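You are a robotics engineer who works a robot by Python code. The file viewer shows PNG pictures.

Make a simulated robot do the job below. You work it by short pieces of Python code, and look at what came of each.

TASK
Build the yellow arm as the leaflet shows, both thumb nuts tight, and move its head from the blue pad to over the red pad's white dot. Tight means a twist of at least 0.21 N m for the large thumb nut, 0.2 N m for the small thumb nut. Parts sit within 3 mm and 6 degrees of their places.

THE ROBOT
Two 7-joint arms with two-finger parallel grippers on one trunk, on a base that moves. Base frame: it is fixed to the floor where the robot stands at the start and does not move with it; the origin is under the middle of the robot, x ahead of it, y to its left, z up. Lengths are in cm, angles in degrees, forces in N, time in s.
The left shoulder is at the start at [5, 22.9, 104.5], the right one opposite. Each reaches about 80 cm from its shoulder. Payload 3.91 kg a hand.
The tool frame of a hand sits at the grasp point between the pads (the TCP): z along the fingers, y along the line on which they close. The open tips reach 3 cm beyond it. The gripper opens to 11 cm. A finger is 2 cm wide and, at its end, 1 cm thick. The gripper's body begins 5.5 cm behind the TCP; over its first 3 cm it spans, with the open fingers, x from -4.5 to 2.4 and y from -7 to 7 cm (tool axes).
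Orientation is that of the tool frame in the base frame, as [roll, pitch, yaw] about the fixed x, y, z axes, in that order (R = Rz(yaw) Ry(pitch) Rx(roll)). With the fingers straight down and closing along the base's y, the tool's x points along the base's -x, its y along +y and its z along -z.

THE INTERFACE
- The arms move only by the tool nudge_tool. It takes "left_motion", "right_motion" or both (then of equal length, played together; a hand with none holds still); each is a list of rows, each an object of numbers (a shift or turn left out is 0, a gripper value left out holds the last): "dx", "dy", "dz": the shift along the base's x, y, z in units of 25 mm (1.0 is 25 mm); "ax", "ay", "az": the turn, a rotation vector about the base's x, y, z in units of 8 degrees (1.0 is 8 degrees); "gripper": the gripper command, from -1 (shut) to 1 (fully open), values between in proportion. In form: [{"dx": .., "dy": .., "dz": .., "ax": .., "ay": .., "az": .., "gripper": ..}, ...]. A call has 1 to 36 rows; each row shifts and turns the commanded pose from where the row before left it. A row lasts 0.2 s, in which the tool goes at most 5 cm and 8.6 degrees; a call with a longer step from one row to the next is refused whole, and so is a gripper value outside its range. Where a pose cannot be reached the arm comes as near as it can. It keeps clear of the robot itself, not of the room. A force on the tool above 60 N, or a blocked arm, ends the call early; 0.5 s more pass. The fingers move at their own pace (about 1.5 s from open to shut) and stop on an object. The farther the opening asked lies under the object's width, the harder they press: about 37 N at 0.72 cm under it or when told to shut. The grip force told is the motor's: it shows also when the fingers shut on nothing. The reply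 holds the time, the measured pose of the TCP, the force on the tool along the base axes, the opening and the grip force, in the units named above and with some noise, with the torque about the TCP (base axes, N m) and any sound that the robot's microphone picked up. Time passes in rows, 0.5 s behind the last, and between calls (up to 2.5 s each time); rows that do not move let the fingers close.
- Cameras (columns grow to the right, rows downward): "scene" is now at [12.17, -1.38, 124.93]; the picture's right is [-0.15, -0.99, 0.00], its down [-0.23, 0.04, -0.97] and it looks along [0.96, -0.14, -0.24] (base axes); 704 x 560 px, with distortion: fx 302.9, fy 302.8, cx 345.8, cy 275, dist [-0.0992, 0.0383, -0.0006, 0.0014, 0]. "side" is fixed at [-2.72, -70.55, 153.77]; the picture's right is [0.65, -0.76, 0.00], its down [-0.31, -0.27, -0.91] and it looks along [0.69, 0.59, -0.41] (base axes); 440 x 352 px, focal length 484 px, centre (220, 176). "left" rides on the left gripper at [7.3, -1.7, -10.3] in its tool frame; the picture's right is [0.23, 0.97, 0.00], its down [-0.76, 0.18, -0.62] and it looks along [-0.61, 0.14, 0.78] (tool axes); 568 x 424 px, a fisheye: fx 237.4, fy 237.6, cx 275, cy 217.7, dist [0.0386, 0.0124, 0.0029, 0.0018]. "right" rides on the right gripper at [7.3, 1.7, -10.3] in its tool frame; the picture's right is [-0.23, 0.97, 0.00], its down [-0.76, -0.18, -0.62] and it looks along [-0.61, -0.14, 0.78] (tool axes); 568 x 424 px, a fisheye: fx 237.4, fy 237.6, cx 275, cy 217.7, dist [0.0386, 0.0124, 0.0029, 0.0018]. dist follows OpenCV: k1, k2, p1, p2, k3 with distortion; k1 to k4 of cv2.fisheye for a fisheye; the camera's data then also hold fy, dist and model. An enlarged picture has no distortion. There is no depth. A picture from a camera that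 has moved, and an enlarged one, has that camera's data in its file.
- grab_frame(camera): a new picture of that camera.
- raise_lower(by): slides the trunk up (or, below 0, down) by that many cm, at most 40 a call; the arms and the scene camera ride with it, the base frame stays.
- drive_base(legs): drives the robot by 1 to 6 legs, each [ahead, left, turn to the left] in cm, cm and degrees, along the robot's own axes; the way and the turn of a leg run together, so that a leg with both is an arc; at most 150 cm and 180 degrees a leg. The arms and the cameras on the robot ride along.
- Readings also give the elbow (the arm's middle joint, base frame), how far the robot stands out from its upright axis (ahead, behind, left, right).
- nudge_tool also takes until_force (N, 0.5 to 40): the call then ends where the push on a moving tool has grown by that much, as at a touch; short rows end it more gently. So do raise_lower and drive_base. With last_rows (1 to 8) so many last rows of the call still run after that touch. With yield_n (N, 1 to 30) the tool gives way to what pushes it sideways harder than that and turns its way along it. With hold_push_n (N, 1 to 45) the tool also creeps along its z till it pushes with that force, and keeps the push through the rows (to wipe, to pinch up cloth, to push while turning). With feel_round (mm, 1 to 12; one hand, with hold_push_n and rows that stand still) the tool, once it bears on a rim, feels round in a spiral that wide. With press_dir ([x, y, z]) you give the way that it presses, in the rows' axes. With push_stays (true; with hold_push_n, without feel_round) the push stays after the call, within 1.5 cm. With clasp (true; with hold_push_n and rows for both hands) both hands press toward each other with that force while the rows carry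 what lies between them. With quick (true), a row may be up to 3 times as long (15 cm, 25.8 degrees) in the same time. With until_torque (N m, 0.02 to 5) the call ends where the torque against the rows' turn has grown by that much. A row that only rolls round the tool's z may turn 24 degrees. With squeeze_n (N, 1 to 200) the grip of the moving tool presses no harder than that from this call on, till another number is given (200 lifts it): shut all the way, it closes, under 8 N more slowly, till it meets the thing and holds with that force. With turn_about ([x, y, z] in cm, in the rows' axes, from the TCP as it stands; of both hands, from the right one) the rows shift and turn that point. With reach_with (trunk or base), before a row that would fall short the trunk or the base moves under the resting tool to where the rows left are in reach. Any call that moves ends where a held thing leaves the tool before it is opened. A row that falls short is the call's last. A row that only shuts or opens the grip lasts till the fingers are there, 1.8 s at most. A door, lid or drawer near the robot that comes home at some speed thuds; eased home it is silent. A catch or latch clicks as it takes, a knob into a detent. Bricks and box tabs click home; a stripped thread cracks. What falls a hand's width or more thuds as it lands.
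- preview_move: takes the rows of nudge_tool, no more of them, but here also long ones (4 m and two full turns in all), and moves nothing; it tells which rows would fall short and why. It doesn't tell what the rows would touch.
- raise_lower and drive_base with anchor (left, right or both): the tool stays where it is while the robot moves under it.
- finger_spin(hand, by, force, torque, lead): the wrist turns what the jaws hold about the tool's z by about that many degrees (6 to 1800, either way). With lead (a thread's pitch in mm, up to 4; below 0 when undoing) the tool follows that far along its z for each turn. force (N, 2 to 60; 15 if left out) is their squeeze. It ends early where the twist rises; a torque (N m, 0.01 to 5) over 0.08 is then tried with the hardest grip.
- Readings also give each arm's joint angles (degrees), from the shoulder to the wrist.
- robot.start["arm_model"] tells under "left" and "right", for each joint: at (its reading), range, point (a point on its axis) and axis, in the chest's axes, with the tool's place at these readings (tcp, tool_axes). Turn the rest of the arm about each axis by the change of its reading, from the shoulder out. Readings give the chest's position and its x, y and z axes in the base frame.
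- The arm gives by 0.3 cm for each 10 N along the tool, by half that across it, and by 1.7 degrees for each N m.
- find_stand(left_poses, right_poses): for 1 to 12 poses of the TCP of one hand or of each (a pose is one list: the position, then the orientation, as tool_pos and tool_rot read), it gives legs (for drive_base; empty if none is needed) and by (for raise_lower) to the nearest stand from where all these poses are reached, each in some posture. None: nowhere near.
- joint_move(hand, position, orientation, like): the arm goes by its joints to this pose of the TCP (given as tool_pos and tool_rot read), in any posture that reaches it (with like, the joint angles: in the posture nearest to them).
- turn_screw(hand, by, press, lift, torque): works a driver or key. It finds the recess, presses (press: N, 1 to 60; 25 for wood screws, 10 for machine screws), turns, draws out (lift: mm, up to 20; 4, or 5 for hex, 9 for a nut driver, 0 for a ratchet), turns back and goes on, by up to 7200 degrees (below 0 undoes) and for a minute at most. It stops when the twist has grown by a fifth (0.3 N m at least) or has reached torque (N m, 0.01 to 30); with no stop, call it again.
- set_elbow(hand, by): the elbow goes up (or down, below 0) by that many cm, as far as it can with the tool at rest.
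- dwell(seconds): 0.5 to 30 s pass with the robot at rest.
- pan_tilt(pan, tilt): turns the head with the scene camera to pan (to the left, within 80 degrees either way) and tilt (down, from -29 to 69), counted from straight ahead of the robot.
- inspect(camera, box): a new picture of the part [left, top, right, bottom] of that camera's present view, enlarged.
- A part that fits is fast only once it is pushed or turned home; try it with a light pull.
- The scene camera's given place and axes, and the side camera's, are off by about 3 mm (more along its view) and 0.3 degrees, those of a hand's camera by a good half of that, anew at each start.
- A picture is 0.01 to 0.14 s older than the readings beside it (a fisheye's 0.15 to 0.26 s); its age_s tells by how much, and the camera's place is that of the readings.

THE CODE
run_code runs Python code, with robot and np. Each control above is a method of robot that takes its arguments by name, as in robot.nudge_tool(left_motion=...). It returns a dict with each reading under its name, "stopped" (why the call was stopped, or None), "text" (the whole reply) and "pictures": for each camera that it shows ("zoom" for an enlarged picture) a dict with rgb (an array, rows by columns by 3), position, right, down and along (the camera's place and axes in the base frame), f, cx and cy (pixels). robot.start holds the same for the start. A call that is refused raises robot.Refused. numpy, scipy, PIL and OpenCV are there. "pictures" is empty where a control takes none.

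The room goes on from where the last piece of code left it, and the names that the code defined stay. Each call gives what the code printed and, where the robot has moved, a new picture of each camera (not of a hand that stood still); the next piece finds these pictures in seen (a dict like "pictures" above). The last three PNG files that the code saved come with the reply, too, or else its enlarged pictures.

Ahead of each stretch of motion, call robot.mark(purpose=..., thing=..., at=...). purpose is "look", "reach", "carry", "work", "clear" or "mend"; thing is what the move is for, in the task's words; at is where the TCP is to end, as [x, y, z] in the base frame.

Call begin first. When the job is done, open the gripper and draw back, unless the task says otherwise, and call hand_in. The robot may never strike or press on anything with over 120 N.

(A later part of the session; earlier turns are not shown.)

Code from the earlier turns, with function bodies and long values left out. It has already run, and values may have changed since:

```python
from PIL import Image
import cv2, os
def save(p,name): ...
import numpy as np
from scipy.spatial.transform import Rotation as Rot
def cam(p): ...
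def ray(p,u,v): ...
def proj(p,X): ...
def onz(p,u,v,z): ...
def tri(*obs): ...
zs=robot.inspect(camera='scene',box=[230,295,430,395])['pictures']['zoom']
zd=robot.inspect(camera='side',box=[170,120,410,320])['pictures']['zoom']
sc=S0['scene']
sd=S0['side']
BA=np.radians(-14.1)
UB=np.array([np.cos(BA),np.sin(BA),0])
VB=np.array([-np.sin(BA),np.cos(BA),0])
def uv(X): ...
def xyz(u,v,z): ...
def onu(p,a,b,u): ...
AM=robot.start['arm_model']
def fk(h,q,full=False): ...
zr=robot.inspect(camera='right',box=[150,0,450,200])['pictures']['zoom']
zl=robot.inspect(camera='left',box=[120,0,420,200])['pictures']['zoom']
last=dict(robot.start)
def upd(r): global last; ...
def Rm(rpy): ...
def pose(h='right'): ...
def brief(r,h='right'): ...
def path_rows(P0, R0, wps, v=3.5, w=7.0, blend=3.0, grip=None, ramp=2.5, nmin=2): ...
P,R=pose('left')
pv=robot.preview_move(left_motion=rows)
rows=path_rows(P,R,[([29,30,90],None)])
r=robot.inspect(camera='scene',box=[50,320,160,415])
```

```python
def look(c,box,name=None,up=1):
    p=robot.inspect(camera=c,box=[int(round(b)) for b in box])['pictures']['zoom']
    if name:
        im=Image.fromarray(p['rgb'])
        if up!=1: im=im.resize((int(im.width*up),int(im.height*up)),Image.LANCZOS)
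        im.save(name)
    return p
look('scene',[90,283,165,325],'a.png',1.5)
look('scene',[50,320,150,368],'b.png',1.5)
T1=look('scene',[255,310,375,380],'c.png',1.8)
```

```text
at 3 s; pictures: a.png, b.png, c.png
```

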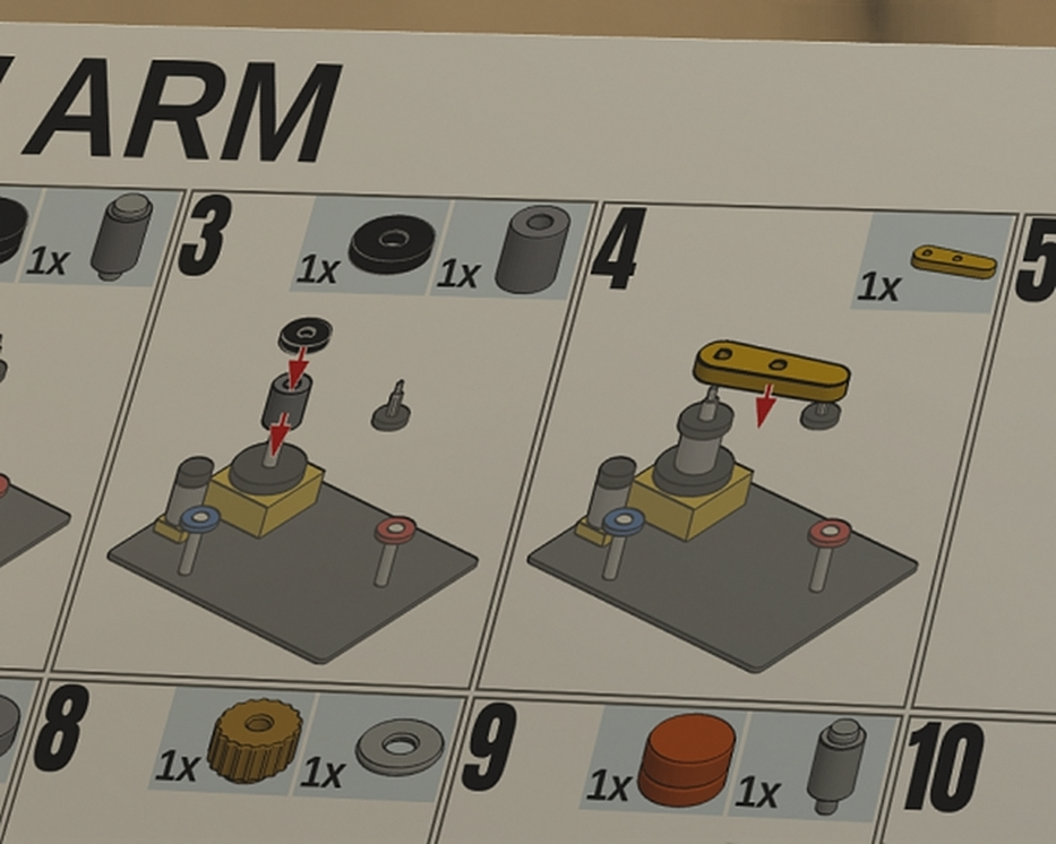

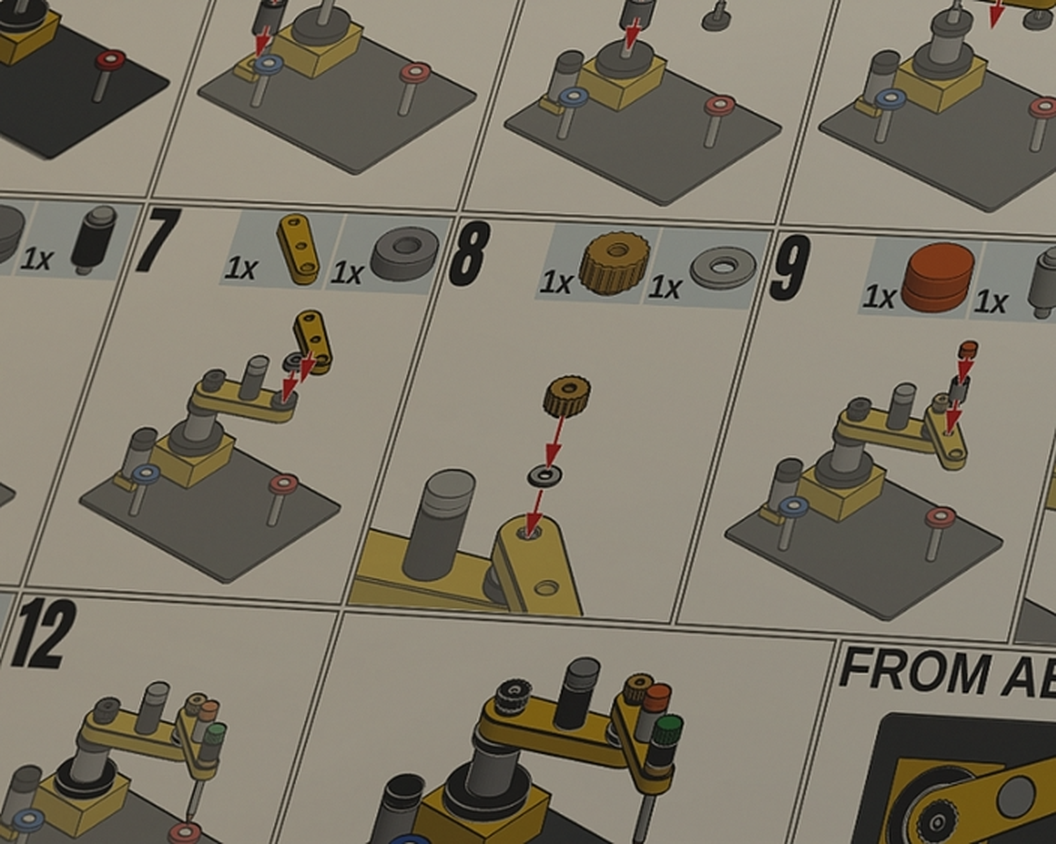

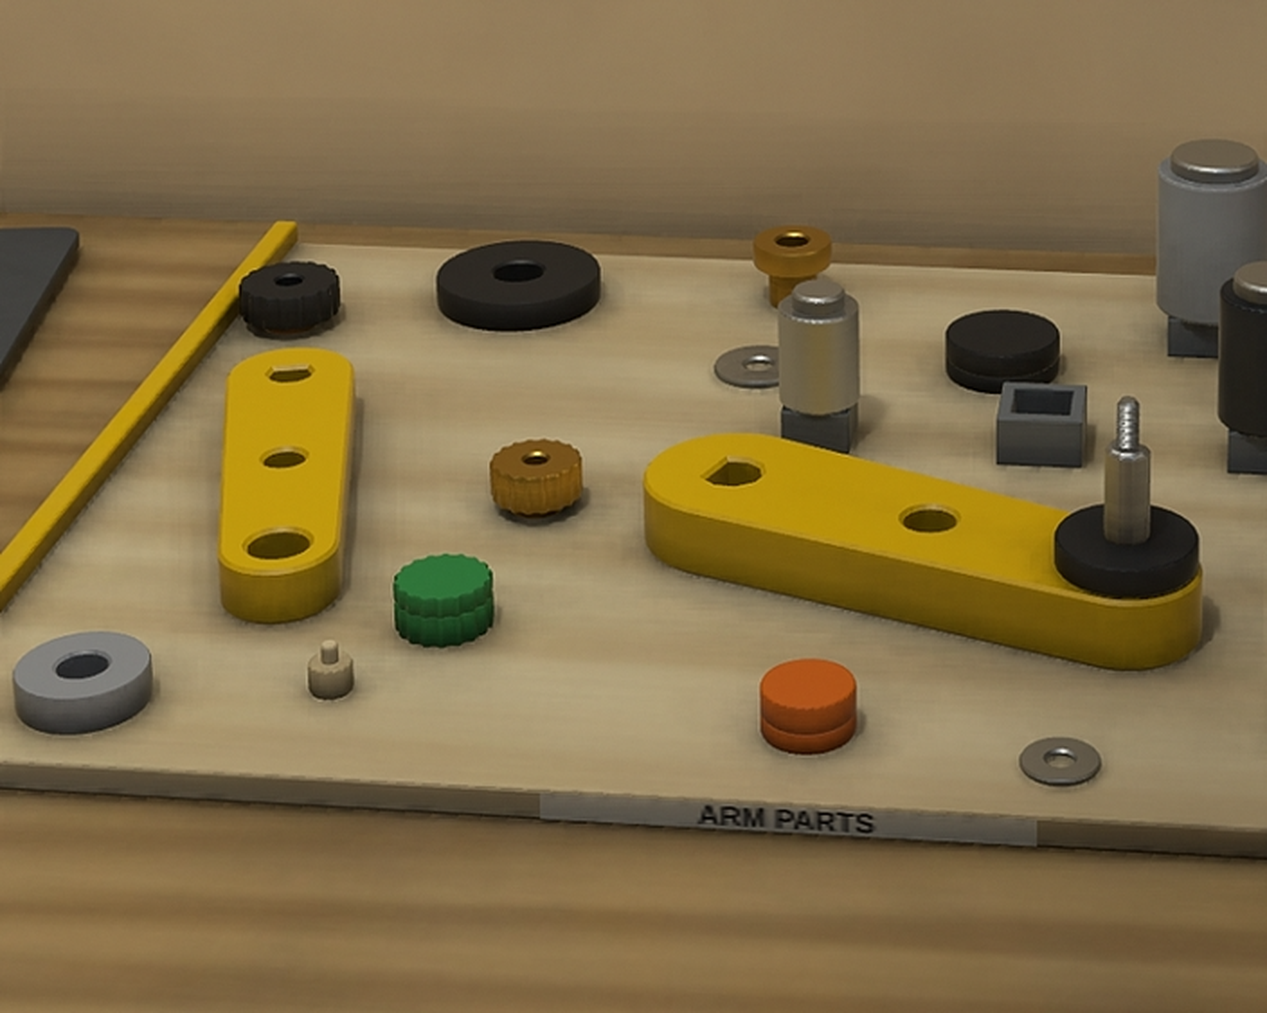

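```python
parts0={}
for n,a,b in [('nutL',(187,205),(181,142)),('disc',(263,203),(217,155)),('bush',(353,191),(258,169)),('motorS',(362,209),(223,179)),('capK',(423,223),(269,202)),('motorL',(492,163),(316,187)),('motorK',(511,203),(286,210)),('capG',(612,240),(348,261)),('nutS',(268,265),(168,187)),('capGreen',(238,303),(131,198)),('capO',(359,339),(150,238)),('ring',(119,333),(78,187)),('washF',(442,365),(172,268)),('washB',(343,234),(234,188)),('stud',(465,247),(214,218)),('l1D',(333,269),(180,204)),('l2D',(187,237),(160,158)),('l2end',(184,293),(118,183)),('red',(37,165),(123,97))]:
    X,e=tri((zs,*a),(zd,*b));parts0[n]=X;print(n,uv(X),e)
print('spacer',uv(onz(zd,269,251,87.5)),'probe',uv(onz(zd,357,246,83)),'probe top',uv(onu(zd,368,175,103)))
pz=look('side',[170,125,230,185],'a.png',2)
pz2=look('side',[160,120,280,220])
print('plate',[uv(onz(pz2,*a,82.8)) for a in [(200,322),(378,241)]],[uv(onz(zs,*a,82.8)) for a in [(58,296),(118,189)]])
print('block',[uv(onz(pz2,*a,82.8)) for a in [(143,206),(207,182)]])
print('leaf',uv(tri((sc,201,277),(sd,166,141))[0]))
```

```text
nutL [104.69  32.49  84.39] [0.28, 0.28]
disc [106.9   25.45  84.06] [0.19, 0.19]
bush [107.67  16.45  85.26] [0.3, 0.3]
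motorS [97.41 14.07 87.84] [0.27, 0.27]
capK [102.79   9.05  84.31] [0.3, 0.3]
motorL [105.55   2.64  89.34] [0.47, 0.47]
motorK [97.31  0.87 88.96] [0.3, 0.3]
capG [100.51  -8.38  84.3 ] [0.4, 0.4]
nutS [92.73 21.62 84.36] [0.26, 0.26]
capGreen [85.88 22.45 84.32] [0.3, 0.3]
capO [81.46 12.06 84.22] [0.32, 0.32]
ring [81.26 30.56 83.92] [0.23, 0.23]
washF [80.44  5.76 83.04] [0.32, 0.32]
washB [102.74  16.74  83.01] [0.17, 0.17]
stud [86.61  4.44 89.66] [0.28, 0.28]
l1D [89.94 15.4  85.47] [0.44, 0.44]
l2D [98.31 30.52 84.  ] [0.27, 0.27]
l2end [86.81 27.16 84.49] [0.29, 0.29]
red [101.83  46.03  89.05] [0.39, 0.39]
spacer [89.12 -3.91 87.5 ] probe [105.57  -5.98  83.  ] probe top [103.    -7.81  96.53]
plate [array([88.29, 38.26, 82.8 ]), array([111.34,  41.72,  82.8 ])] [array([88.95, 38.94, 82.8 ]), array([112.51,  42.66,  82.8 ])]
block [array([97.36, 61.4 , 82.8 ]), array([105.96,  62.57,  82.8 ])]
leaf [ 74.06  40.71 108.3 ]
at 3 s; pictures: a.png
```

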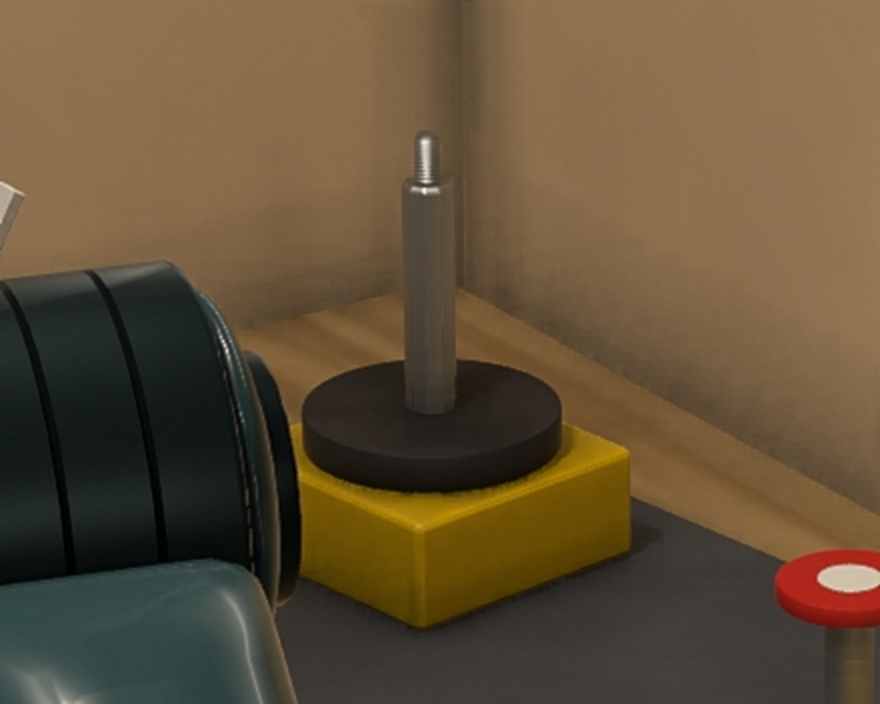

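```python
robot.mark(purpose='reach',thing='large grey motor',at=[44.6,-18,120.6])
r=upd(robot.raise_lower(by=16));print(r['text'])
w1=look('left',[0,0,568,424],'a.png',1.6)
w2=look('right',[150,0,450,200],'b.png',1.6)
```

```text
clock: 5.3
left_tool_pos: [29.01, 30.06, 105.94]
left_tool_rot: [-180.0, 0.1, -180.0]
left_wrist_force: [0.6, -0.1, -0.5]
left_moment: [0.02, 0.0, 0.01]
left_width: 11.02
left_finger_force: 0.0
left_joint angles: [103.7, 83.1, -93.2, 138.3, -81.2, 95.6, -124.4]
left_elbow: [10.6, 53.2, 121.85]
right_tool_pos: [44.61, -18.03, 120.32]
right_tool_rot: [179.9, 0.0, 180.0]
right_wrist_force: [0.1, 1.1, -0.9]
right_moment: [-0.01, -0.01, -0.01]
right_width: 11.0
right_finger_force: 0.1
right_joint angles: [108.0, 39.8, -79.5, 95.0, -73.3, 110.2, -120.3]
right_elbow: [28.56, -41.27, 128.46]
trunk travel left (down, up): [-42.5, 7.8]
robot x, y, heading: [-0.11, 0.52, -0.1]
stands out: [49.2, 29.5, 59.6, 47.9]
chest position: [0.05, 0.01, 120.45]
chest axes: [[1.0, 0.0, -0.0001], [0.0, 1.0, 0.0], [0.0001, 0.0, 1.0]]
head pan, tilt: [-8.5, 13.7]
at 5 s; pictures: scene, right, left, side, a.png, b.png
```

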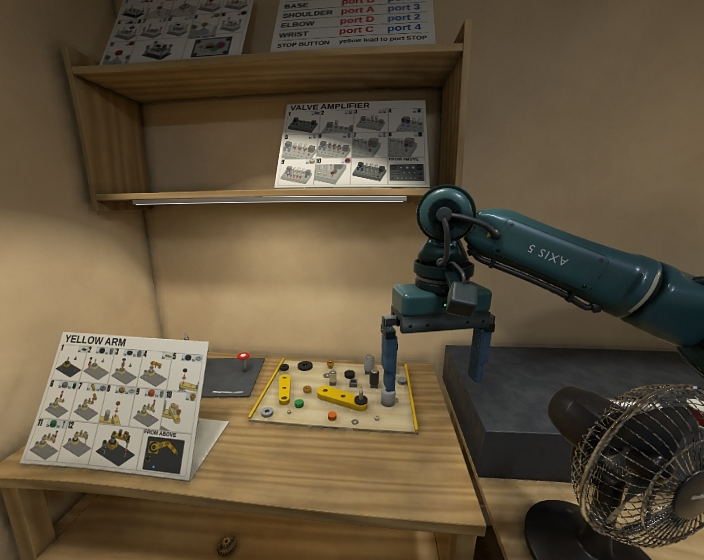

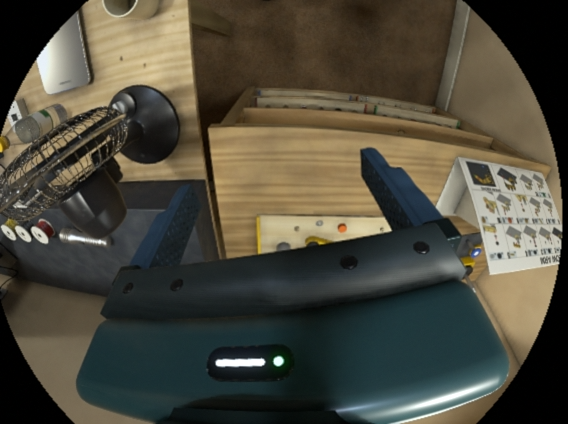

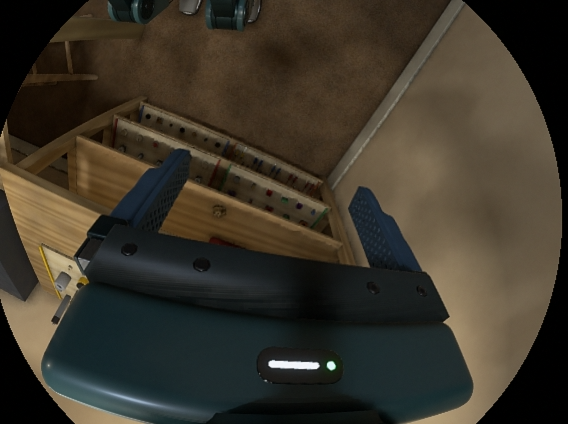

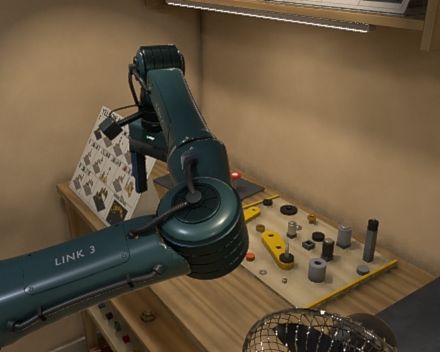

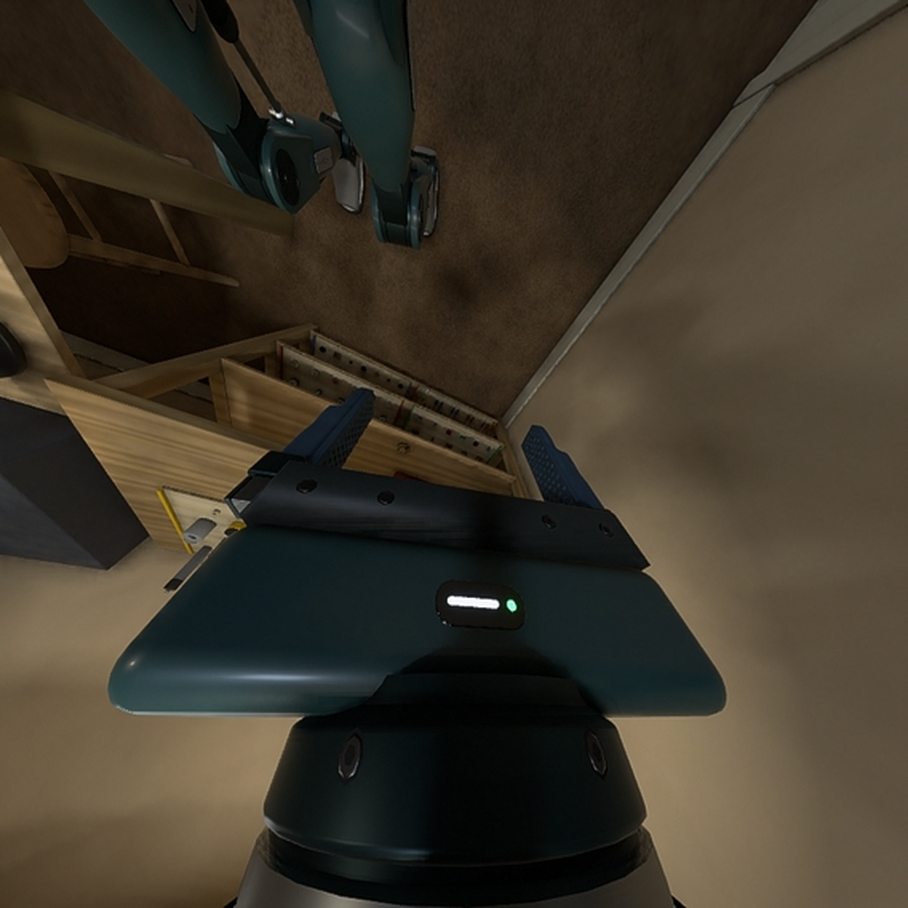

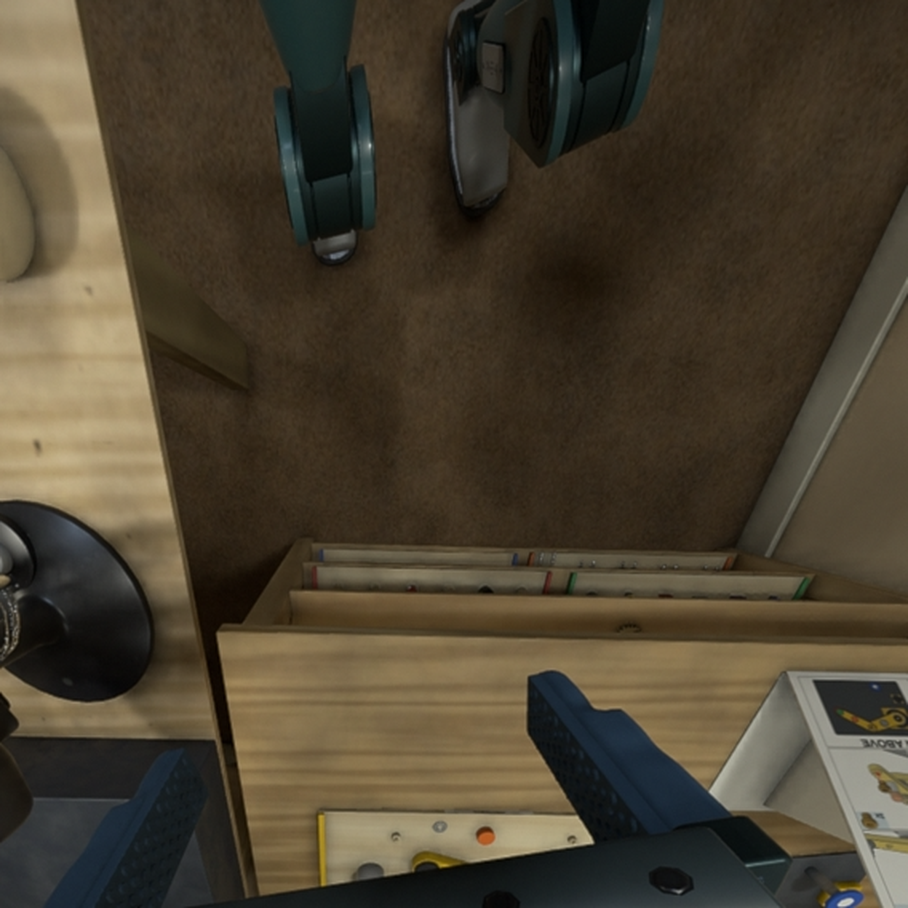

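```python
seenst={}
for u in [96,100,103,106,109,112]:
    for v in [10,25,40]:
        for h in ['right']:
            P=list(xyz(u,v,100))
            r=robot.find_stand(**{h+'_poses':[P+[180,0,166]]})
            L=r['legs']
            if L is None: print(u,v,h,None);continue
            x=y=t=0
            for l in L: x+=l[0];y+=l[1];t+=l[2]
            print(u,v,h,L,uv([x,y,0])[:2],t+14.1,r['by'])
print('edge',[uv(onz(w2,a/1.6,b/1.6,82.2)) for a,b in [(219,629),(560,637),(900,644)]])
print('corner',uv(tri((w2,219/1.6,629/1.6),(zr,108,432),(w1,47/1.6,380/1.6),(sc,497,460),(seen['scene'],487,527))[0]))
```

```text
96 10 right [[30.0, 15.0, 0.0], [0.0, 0.0, 60.0]] [25.44 21.86] 74.1 0.0
96 25 right [[30.0, 15.0, 0.0], [0.0, 0.0, 60.0]] [25.44 21.86] 74.1 0.0
96 40 right [[30.0, 22.5, 0.0], [0.0, 0.0, 60.0]] [23.61 29.13] 74.1 0.0
100 10 right [[30.0, 15.0, 0.0], [0.0, 0.0, 60.0]] [25.44 21.86] 74.1 0.0
100 25 right [[30.0, 15.0, 0.0], [0.0, 0.0, 60.0]] [25.44 21.86] 74.1 0.0
100 40 right [[30.0, 15.0, 0.0], [0.0, 0.0, 60.0]] [25.44 21.86] 74.1 0.0
103 10 right [[30.0, 15.0, 0.0], [0.0, 0.0, 60.0]] [25.44 21.86] 74.1 0.0
103 25 right [[30.0, 15.0, 0.0], [0.0, 0.0, 60.0]] [25.44 21.86] 74.1 0.0
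103 40 right [[30.0, 15.0, 0.0], [0.0, 0.0, 60.0]] [25.44 21.86] 74.1 0.0
106 10 right None
106 25 right [[30.0, 15.0, 0.0], [0.0, 0.0, 60.0]] [25.44 21.86] 74.1 0.0
106 40 right None
109 10 right None
109 25 right None
109 40 right None
112 10 right None
112 25 right None
112 40 right None
edge [array([ 54.44, -20.34,  82.2 ]), array([54.71, 14.85, 82.2 ]), array([54.89, 50.64, 82.2 ])]
corner [ 54.63 -20.21  82.43]
at 5 s; pictures: scene, side
```

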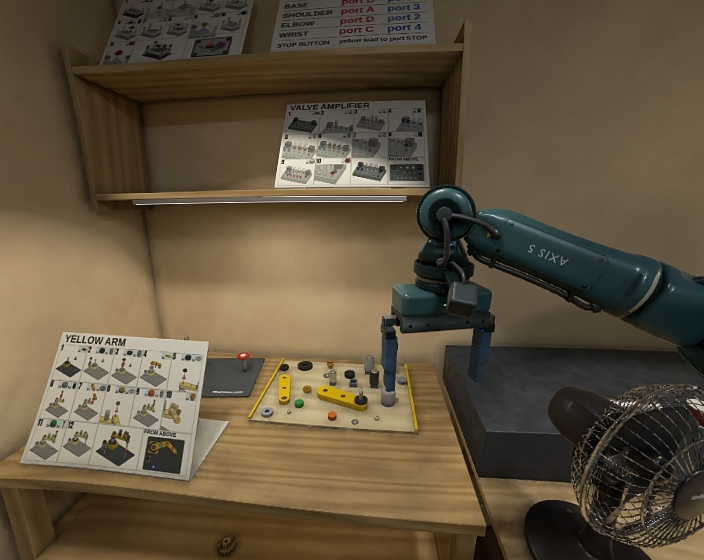

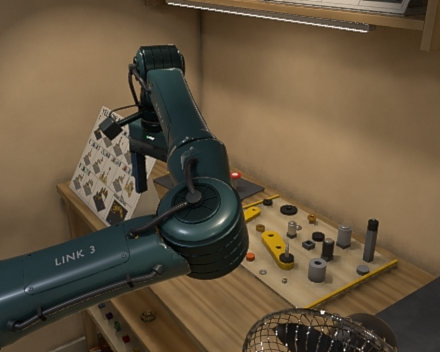

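```python
S1=dict(seen)
T2=look('scene',[240,345,430,440],'a.png',1.5)
robot.mark(purpose='reach',thing='large grey motor',at=[66,13,120.4])
r=upd(robot.drive_base(legs=[[20,3,28]]));print(r['text'])
```

```text
clock: 7.4
left_tool_pos: [30.31, 47.6, 106.0]
left_tool_rot: [-179.9, 0.1, -152.3]
left_wrist_force: [0.2, 0.4, -0.5]
left_moment: [0.0, 0.03, -0.01]
left_width: 11.02
left_finger_force: 0.0
left_joint angles: [103.8, 83.1, -93.1, 138.2, -81.1, 95.8, -124.5]
left_elbow: [3.2, 59.87, 121.89]
right_tool_pos: [66.28, 12.26, 120.46]
right_tool_rot: [-180.0, 0.0, -152.4]
right_wrist_force: [-0.7, -0.4, 0.9]
right_moment: [0.01, 0.0, 0.0]
right_width: 11.0
right_finger_force: 0.0
right_joint angles: [108.1, 39.7, -79.5, 95.0, -73.3, 110.2, -120.3]
right_elbow: [62.87, -15.53, 128.42]
trunk travel left (down, up): [-42.4, 7.9]
robot x, y, heading: [18.42, 7.59, 27.5]
stands out: [49.2, 29.5, 59.6, 47.9]
chest position: [18.45, 7.64, 120.37]
chest axes: [[0.8852, 0.4652, -0.0004], [-0.4652, 0.8852, 0.0], [0.0003, 0.0002, 1.0]]
head pan, tilt: [-8.5, 13.7]
at 7 s; pictures: scene, right, left, side, a.png
```

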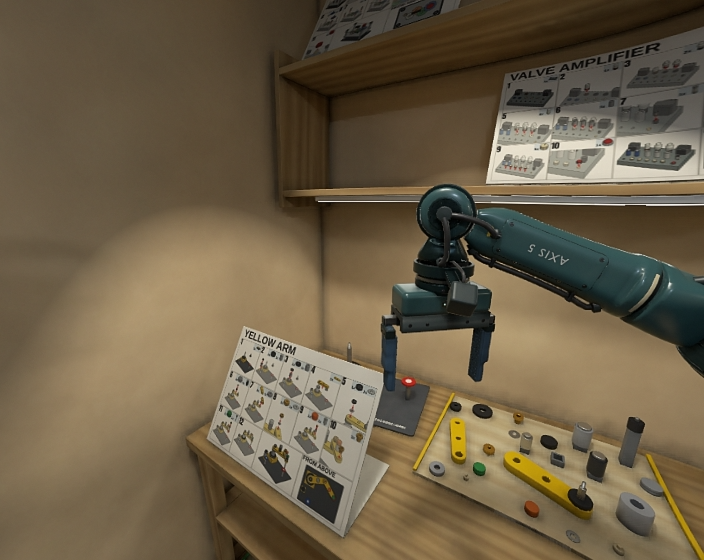

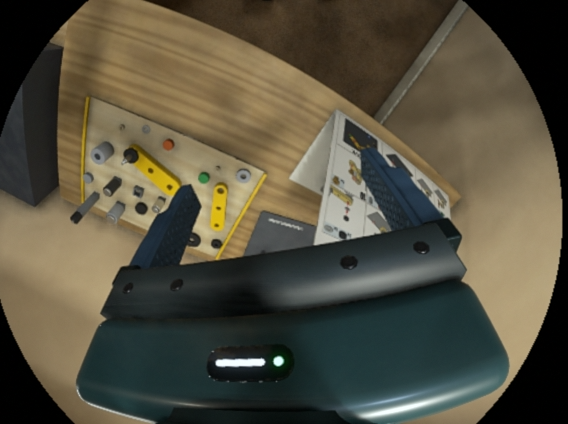

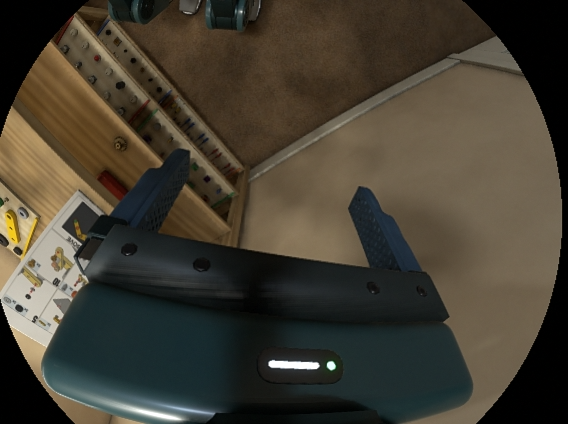

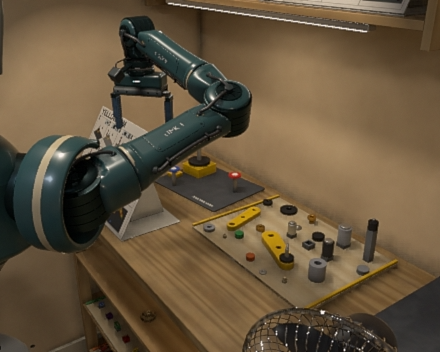

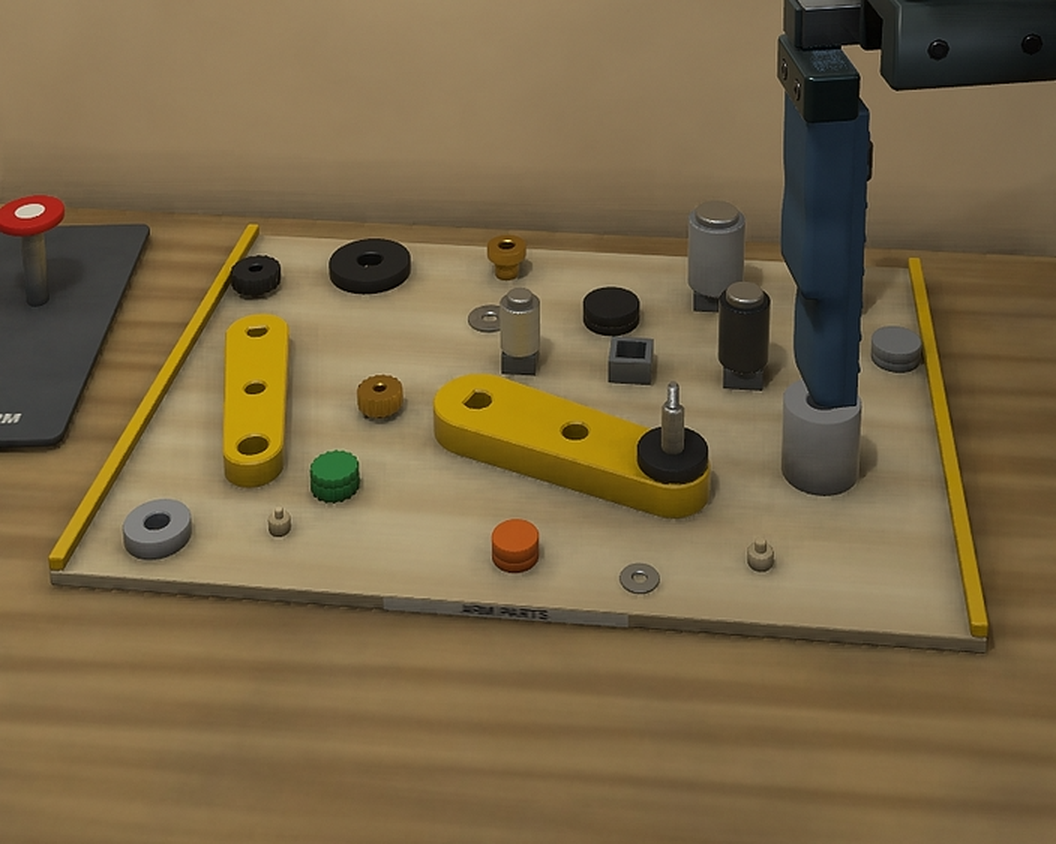

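```python
S2=dict(seen)
PL1=look('side',[150,128,230,198],'a.png',2.2)
T3=look('scene',[540,400,690,550],'b.png',1.6)
T4=look('scene',[420,390,570,525],'c.png',1.6)
TH1=look('right',[65,100,185,230]);TH2=look('right',[150,130,270,260])
LH=look('right',[315,110,405,220])
```

```text
at 7 s; pictures: a.png, b.png, c.png
```

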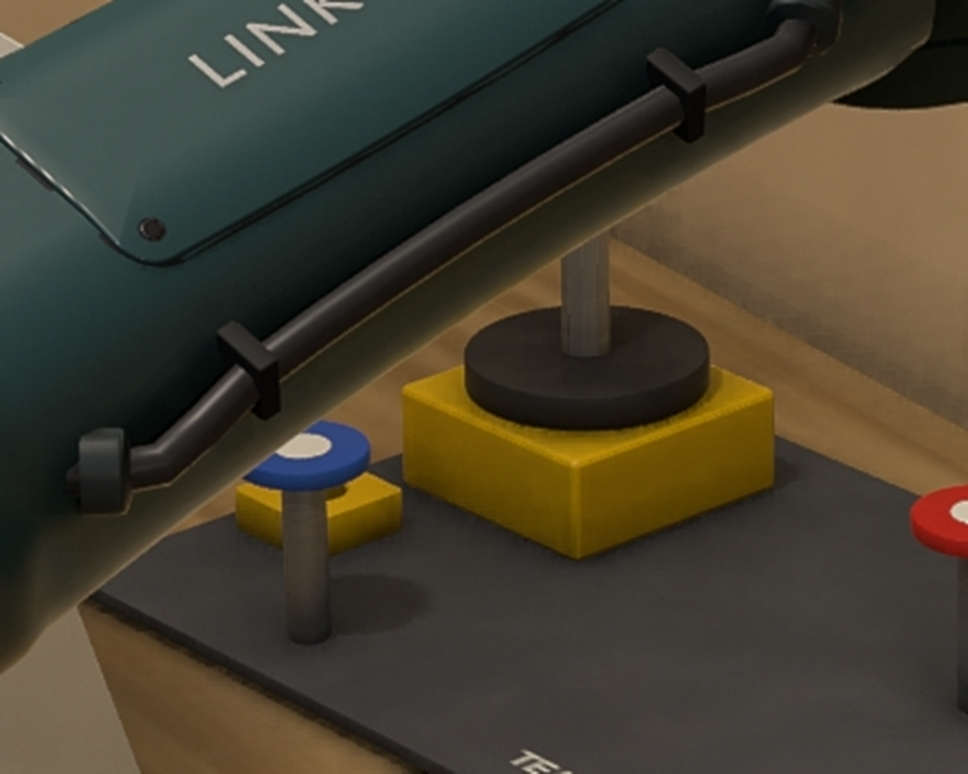

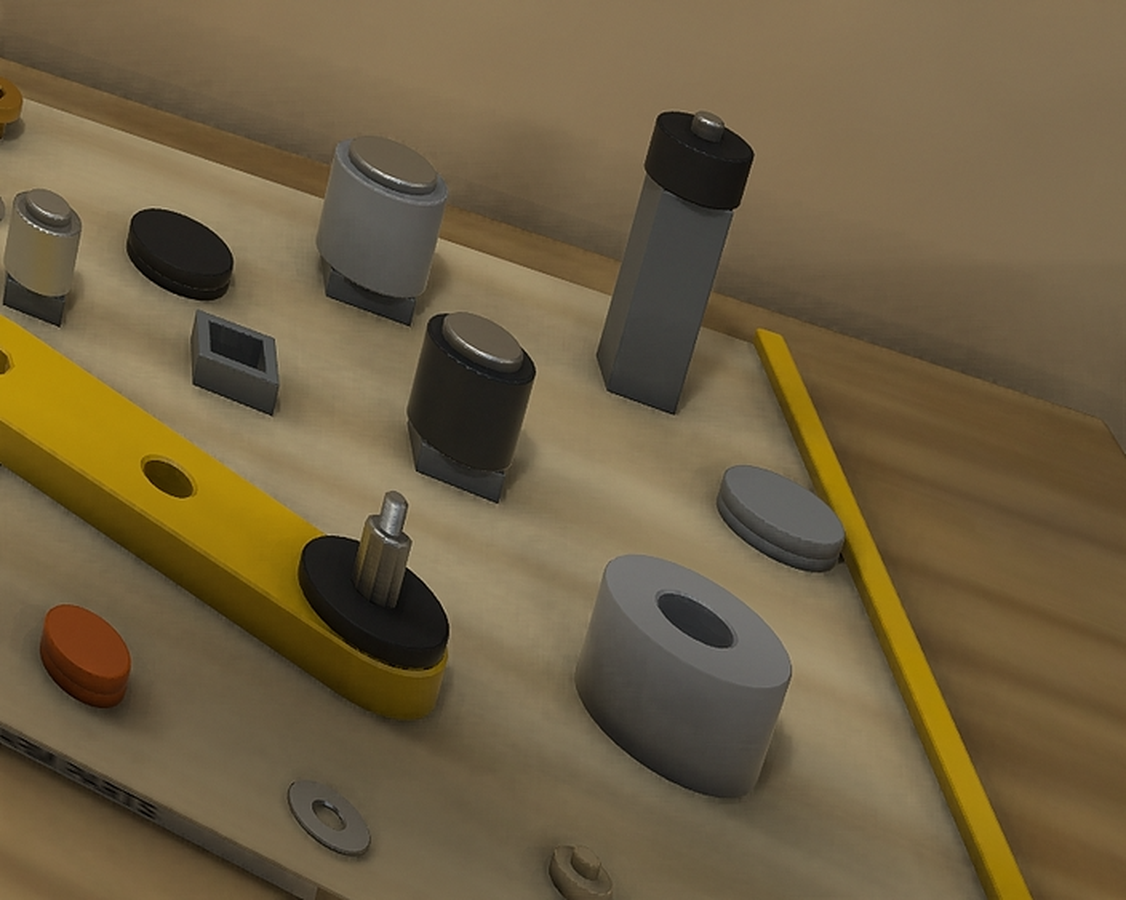

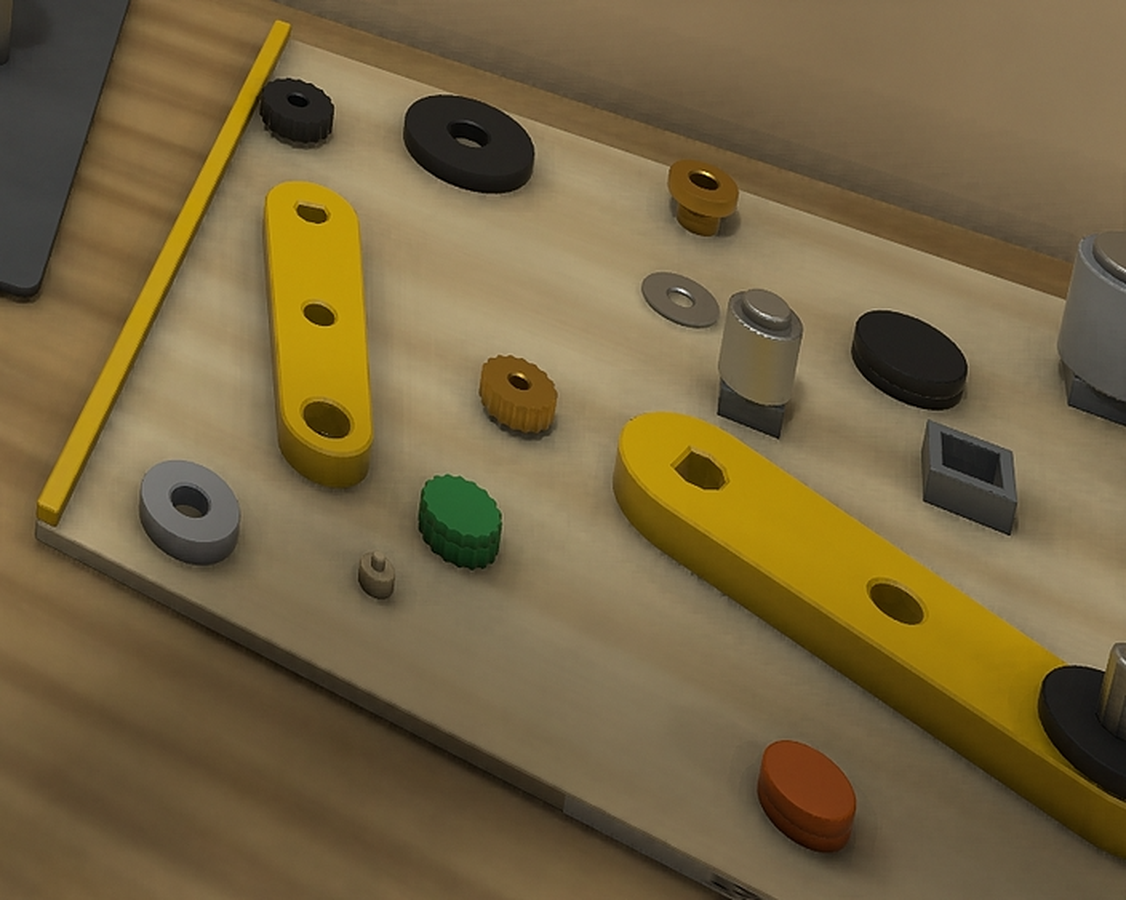

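```python
k=2.2
print('blue base',uv(onz(PL1,309/k,634/k,82.8)),'blue top',uv(onz(PL1,307/k,445/k,89.05)))
print('block',[uv(onz(PL1,a/k,b/k,82.8)) for a,b in [(404,482),(577,558),(774,487)]])
print('socket',[uv(onz(PL1,a/k,b/k,82.8)) for a,b in [(237,527),(332,553),(402,525)]])
B=onz(PL1,577/k,558/k,82.8); print('block top',uv(onu(PL1,576/k,462/k,uv(B)[0])))
B=onz(PL1,402/k,525/k,82.8); print('socket top',uv(onu(PL1,402/k,490/k,uv(B)[0])))
print('post top',tri((pz,427/2,133/2),(S2['scene'],349,343),(S1['scene'],185.5,336))[1],uv(tri((pz,427/2,133/2),(S2['scene'],349,343),(S1['scene'],185.5,336))[0]))
k=1.6
ob={'motorL':[(T3,393/k,164/k),(T2,716/1.5,212/1.5),(zs,492,163),(zd,316,187)],
'motorK':[(T3,483/k,339/k),(T2,744/1.5,292/1.5),(zs,511,203),(zd,286,210)],
'probe':[(T3,709/k,120/k),(zd,368,175)],
'spacer':[(T3,696/k,619/k),(zd,269,251)],
'capG':[(T3,783/k,510/k),(T2,896/1.5,341/1.5),(zd,348,261)],
'capK':[(T3,181/k,247/k),(T2,611/1.5,305/1.5),(zs,423,223),(zd,269,202)],
'nutL':[(T4,298/k,100/k),(T2,256/1.5,268/1.5),(zd,181,142)],
'disc':[(T4,469/k,135/k),(T2,370/1.5,259/1.5),(zd,217,155)],
'bush':[(T4,703/k,180/k),(T2,507/1.5,244/1.5),(zd,258,169)],
'motorS':[(T4,766/k,304/k),(T2,520/1.5,295/1.5),(zd,223,179)],
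'washB':[(T4,680/k,298/k),(T2,490/1.5,317/1.5)],
'washF':[(T3,329/k,816/k),(T2,640/1.5,577/1.5),(zd,172,268)],
'nutS':[(T4,519/k,380/k),(T2,380/1.5,387/1.5),(zd,168,187)],
'l1D':[(T4,700/k,469/k),(T2,478/1.5,399/1.5),(zd,180,204)],
'l1M':[(T4,896/k,601/k),(T2,575/1.5,430/1.5)],
'stud':[(T3,396/k,497/k),(T2,673/1.5,385/1.5),(zd,214,218)],
'l2D':[(T4,311/k,212/k),(T2,257/1.5,331/1.5),(zd,160,158)],
'l2M':[(T4,319/k,314/k),(T2,255/1.5,387/1.5)],
'l2E':[(T4,326/k,418/k),(T2,253/1.5,444/1.5),(zd,118,183)],
'ring':[(T4,189/k,500/k),(T2,157/1.5,520/1.5),(zd,78,187)],
'capGreen':[(T4,461/k,510/k),(T2,335/1.5,467/1.5),(zd,131,198)],
'capO':[(T4,807/k,784/k),(T2,515/1.5,536/1.5),(zd,150,238)]}
PT={}
for n,o in ob.items():
    X,e=tri(*o);PT[n]=X;print(n,uv(X),e)
def ortho(p,c,z,half=5,n=700,name=None,grid=1.0,marks=None,gain=1.0):
    # top view in bench axes (u up, v to the left) of the plane at height z about base-frame point c
    cu,cv_=uv([c[0],c[1],0])[:2]
    s=np.linspace(half,-half,n);U,V=np.meshgrid(cu+s,cv_+s,indexing='ij')
    X=U[...,None]*UB+V[...,None]*VB;X[...,2]=z
    px=proj(p,X.reshape(-1,3)).reshape(n,n,2).astype(np.float32)
    im=cv2.remap(p['rgb'],px[...,0],px[...,1],cv2.INTER_CUBIC)
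    im=np.clip(im*gain,0,255).astype(np.uint8)
    def topx(u,v): return int(round((cv_+half-v)/(2*half)*(n-1))),int(round((cu+half-u)/(2*half)*(n-1)))
    if grid:
        for u in np.arange(np.ceil((cu-half)/grid)*grid,cu+half,grid):
            y=topx(u,0)[1];cv2.line(im,(0,y),(12,y),(0,255,255),1);cv2.putText(im,'%g'%round(u,2),(14,y+4),0,0.38,(0,255,255),1)
        for v in np.arange(np.ceil((cv_-half)/grid)*grid,cv_+half,grid):
            x=topx(0,v)[0];cv2.line(im,(x,0),(x,12),(0,255,255),1);cv2.putText(im,'%g'%round(v,2),(x-8,24),0,0.38,(0,255,255),1)
    for m in marks or []:
        q=uv([m[0][0],m[0][1],0]);cv2.circle(im,topx(q[0],q[1]),int(round(m[1]/(2*half)*(n-1))),(255,0,255),1,cv2.LINE_AA)
    if name: Image.fromarray(im).save(name)
    return im
a=ortho(T4,PT['washB'],83.1,2,400);b=ortho(T3,PT['washF'],83.1,2,400)
Image.fromarray(np.hstack([a,b])).save('a.png')
save(LH,'b.png')
```

```text
blue base [87.68 61.47 82.8 ] blue top [87.95 61.56 89.05]
block [array([96.09, 69.7 , 82.8 ]), array([97.48, 61.41, 82.8 ]), array([105.77,  62.37,  82.8 ])]
socket [array([89.84, 69.73, 82.8 ]), array([91.32, 66.23, 82.8 ]), array([94.26, 66.8 , 82.8 ])]
block top [97.48 61.36 86.15]
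socket top [94.26 66.72 84.06]
post top [0.08, 0.35, 0.39] [101.99  67.49  95.71]
motorL [105.83   2.76  89.32] [0.11, 0.2, 0.36, 0.6]
motorK [97.52  0.97 88.91] [0.12, 0.13, 0.25, 0.37]
probe [106.3   -5.61  94.74] [0.29, 0.29]
spacer [89.91 -3.31 87.04] [0.19, 0.19]
capG [100.76  -8.32  84.  ] [0.06, 0.27, 0.29]
capK [103.03   9.2   84.2 ] [0.14, 0.09, 0.29, 0.35]
nutL [105.09  32.76  84.11] [0.11, 0.2, 0.27]
disc [107.28  25.7   83.87] [0.11, 0.22, 0.25]
bush [108.04  16.62  85.03] [0.14, 0.24, 0.3]
motorS [97.85 14.31 87.61] [0.18, 0.24, 0.34]
washB [103.11  16.94  82.83] [0.1, 0.1]
washF [80.72  5.88 82.86] [0.12, 0.27, 0.37]
nutS [93.02 21.77 84.19] [0.12, 0.22, 0.3]
l1D [90.63 15.73 85.27] [0.38, 0.4, 0.71]
l1M [89.6  10.07 84.77] [0.1, 0.1]
stud [87.04  4.64 89.49] [0.2, 0.24, 0.41]
l2D [98.51 30.66 83.78] [0.03, 0.2, 0.19]
l2M [92.33 28.92 84.32] [0.12, 0.12]
l2E [87.24 27.52 84.17] [0.11, 0.26, 0.32]
ring [81.59 30.89 83.61] [0.08, 0.22, 0.22]
capGreen [86.14 22.68 83.96] [0.08, 0.21, 0.19]
capO [81.78 12.29 83.88] [0.07, 0.27, 0.28]
at 7 s; pictures: a.png, b.png
```

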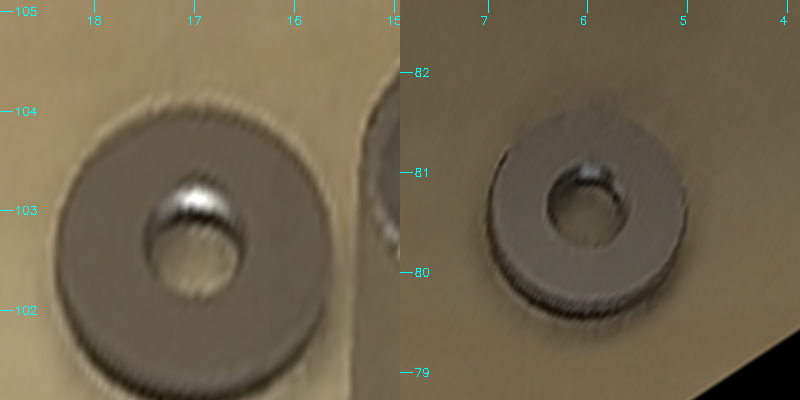

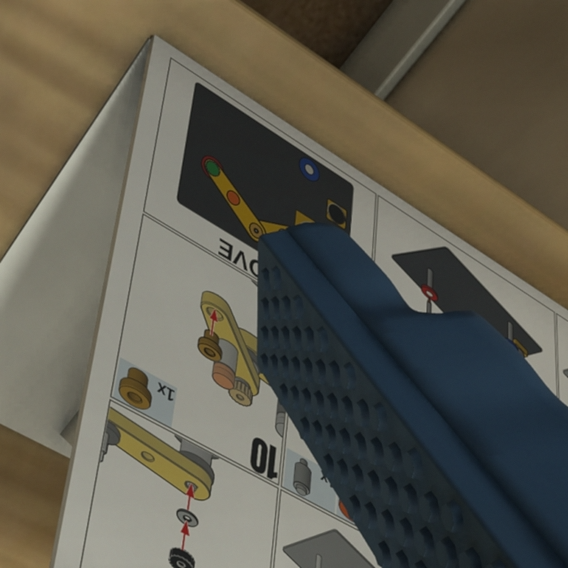

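```python
from scipy.optimize import least_squares
R0=Rot.from_matrix(np.diag([-1.,1,-1]))
def ori(psi,tau=0): return Rot.from_euler('z',psi+np.degrees(BA),degrees=True)*Rot.from_euler('y',-tau,degrees=True)*R0
def chest():
    return np.array(last['chest position'],float),np.array(last['chest axes'],float).T
def mkchest(u0,v0,th,z): return xyz(u0,v0,z),Rot.from_euler('z',th+np.degrees(BA),degrees=True).as_matrix()
def swivel(pts):
    S,E,W=pts[1],pts[3],pts[5];a=(W-S)/np.linalg.norm(W-S);up=np.array([0,0,1.])-a*a[2];up/=np.linalg.norm(up);rt=np.cross(a,up)
    e=E-S;return np.degrees(np.arctan2(e@up,e@rt))
def ik(P,R,ch,q0,sw=None,h='right'):
    c,C=ch;Pl=C.T@(np.array(P)-c);Rl=C.T@R.as_matrix();rg=np.array(AM[h]['range'])
    q0=np.clip(np.array(q0,float),rg[:,0]+.01,rg[:,1]-.01)
    def res(q):
        p,T,pts,_=fk(h,q,True)
        o=[p-Pl,Rot.from_matrix(T@Rl.T).as_rotvec()*30,(q-q0)*1e-3]
        if sw is not None:o.append([(swivel(pts)-sw)*0.01])
        return np.concatenate(o)
    s=least_squares(res,q0,bounds=(rg[:,0],rg[:,1]))
    p,T,pts,_=fk(h,s.x,True)
    return s.x,np.linalg.norm(s.fun[:6]),(C@pts.T).T+c,swivel(pts)
def wdist(P,R,ch=None):
    c,C=ch or chest();S=c+C@np.array([5,-22.9,0]);return np.linalg.norm(np.array(P)-19*R.as_matrix()[:,2]-S)
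q=np.array(last['right_joint angles']);print('swivel now',swivel(fk('right',q,True)[2]))
for th in [55,70]:
  ch=mkchest(24.8,28-5*np.sin(np.radians(th))+22.9*np.cos(np.radians(th)),th,120.4)
  q=np.array(last['right_joint angles'])
  for n,p,psi,tau in [('mid',(80,35,105),20,10),('motorL',(105.4,2.7,88.5),-24,15),('mid',(95,35,102),10,15),('socket',(91.6,68,88.5),42,15),('nutL',(105,32.7,86),0,0)]:
    P=xyz(*p);R=ori(psi,tau)
    for sw in [20,50]:
        q2,e,pts,s=ik(P,R,ch,q,sw)
        print(th,n,'d %.1f'%wdist(P,R,ch),'err %.2f'%e,'sw %.0f'%s,q2.round(0),'elbow',uv(pts[3]).round(0))
    q=q2
```

```text
swivel now -5.0810379627311235
55 mid d 31.2 err 0.00 sw 18 [  39.  114.  -45.  126.  -85.   71. -125.] elbow [ 66.   6. 130.]
55 mid d 31.2 err 0.00 sw 48 [  10.  135.  -35.  126.  -68.   44. -132.] elbow [ 64.  13. 142.]
55 motorL d 60.8 err 0.00 sw 20 [  15.   80.  -37.   20.  -76.   59. -168.] elbow [ 73.  13. 115.]
55 motorL d 60.8 err 0.00 sw 48 [  44.   82.  -93.   20.  -47.   55. -171.] elbow [ 74.  14. 116.]
55 mid d 44.2 err 0.00 sw 20 [   7.  104.  -21.   95.  -88.   65. -131.] elbow [ 72.  11. 127.]
55 mid d 44.2 err 0.00 sw 50 [ -13.  125.  -24.   95.  -64.   43. -138.] elbow [ 71.  18. 137.]
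55 socket d 57.1 err 6.43 sw 58 [ -66.  147.   19.   75.  -55.   30. -149.] elbow [ 74.  39. 129.]
55 socket d 57.1 err 6.43 sw 58 [ -66.  147.   19.   75.  -55.   30. -149.] elbow [ 74.  39. 129.]
55 nutL d 60.7 err 4.59 sw 69 [ -66.  121.    0.   56.  -27.   47. -163.] elbow [ 77.  25. 125.]
55 nutL d 60.7 err 4.58 sw 69 [ -66.  121.    0.   56.  -27.   47. -163.] elbow [ 77.  25. 125.]
70 mid d 29.6 err 0.00 sw 19 [  56.  127.  -65.  130.  -85.   70. -122.] elbow [ 68.   6. 131.]
70 mid d 29.6 err 0.00 sw 48 [  24.  141.  -54.  130.  -69.   44. -129.] elbow [ 65.  13. 142.]
70 motorL d 59.4 err 0.00 sw 20 [ 109.  111. -131.   35.  -80.   57. -160.] elbow [ 73.  10. 116.]
70 motorL d 59.4 err 0.00 sw 50 [  89.  105. -140.   35.  -49.   49. -165.] elbow [ 74.  11. 119.]
70 mid d 42.6 err 0.00 sw 19 [  52.  113.  -67.   99.  -90.   66. -129.] elbow [ 73.  11. 128.]
70 mid d 42.6 err 0.00 sw 49 [  12.  125.  -52.   99.  -67.   43. -134.] elbow [ 72.  17. 137.]
70 socket d 55.9 err 3.20 sw 76 [ -66.  147.    0.   68.  -26.   27. -164.] elbow [ 72.  45. 129.]
70 socket d 55.9 err 3.20 sw 77 [ -66.  147.    0.   68.  -25.   27. -164.] elbow [ 72.  45. 129.]
70 nutL d 59.2 err 1.57 sw 65 [ -66.  106.    1.   47.  -31.   52. -163.] elbow [ 79.  26. 122.]
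70 nutL d 59.2 err 1.57 sw 66 [ -66.  106.    0.   47.  -30.   52. -163.] elbow [ 79.  26. 122.]
at 7 s; pictures: none, as the robot has not moved
```

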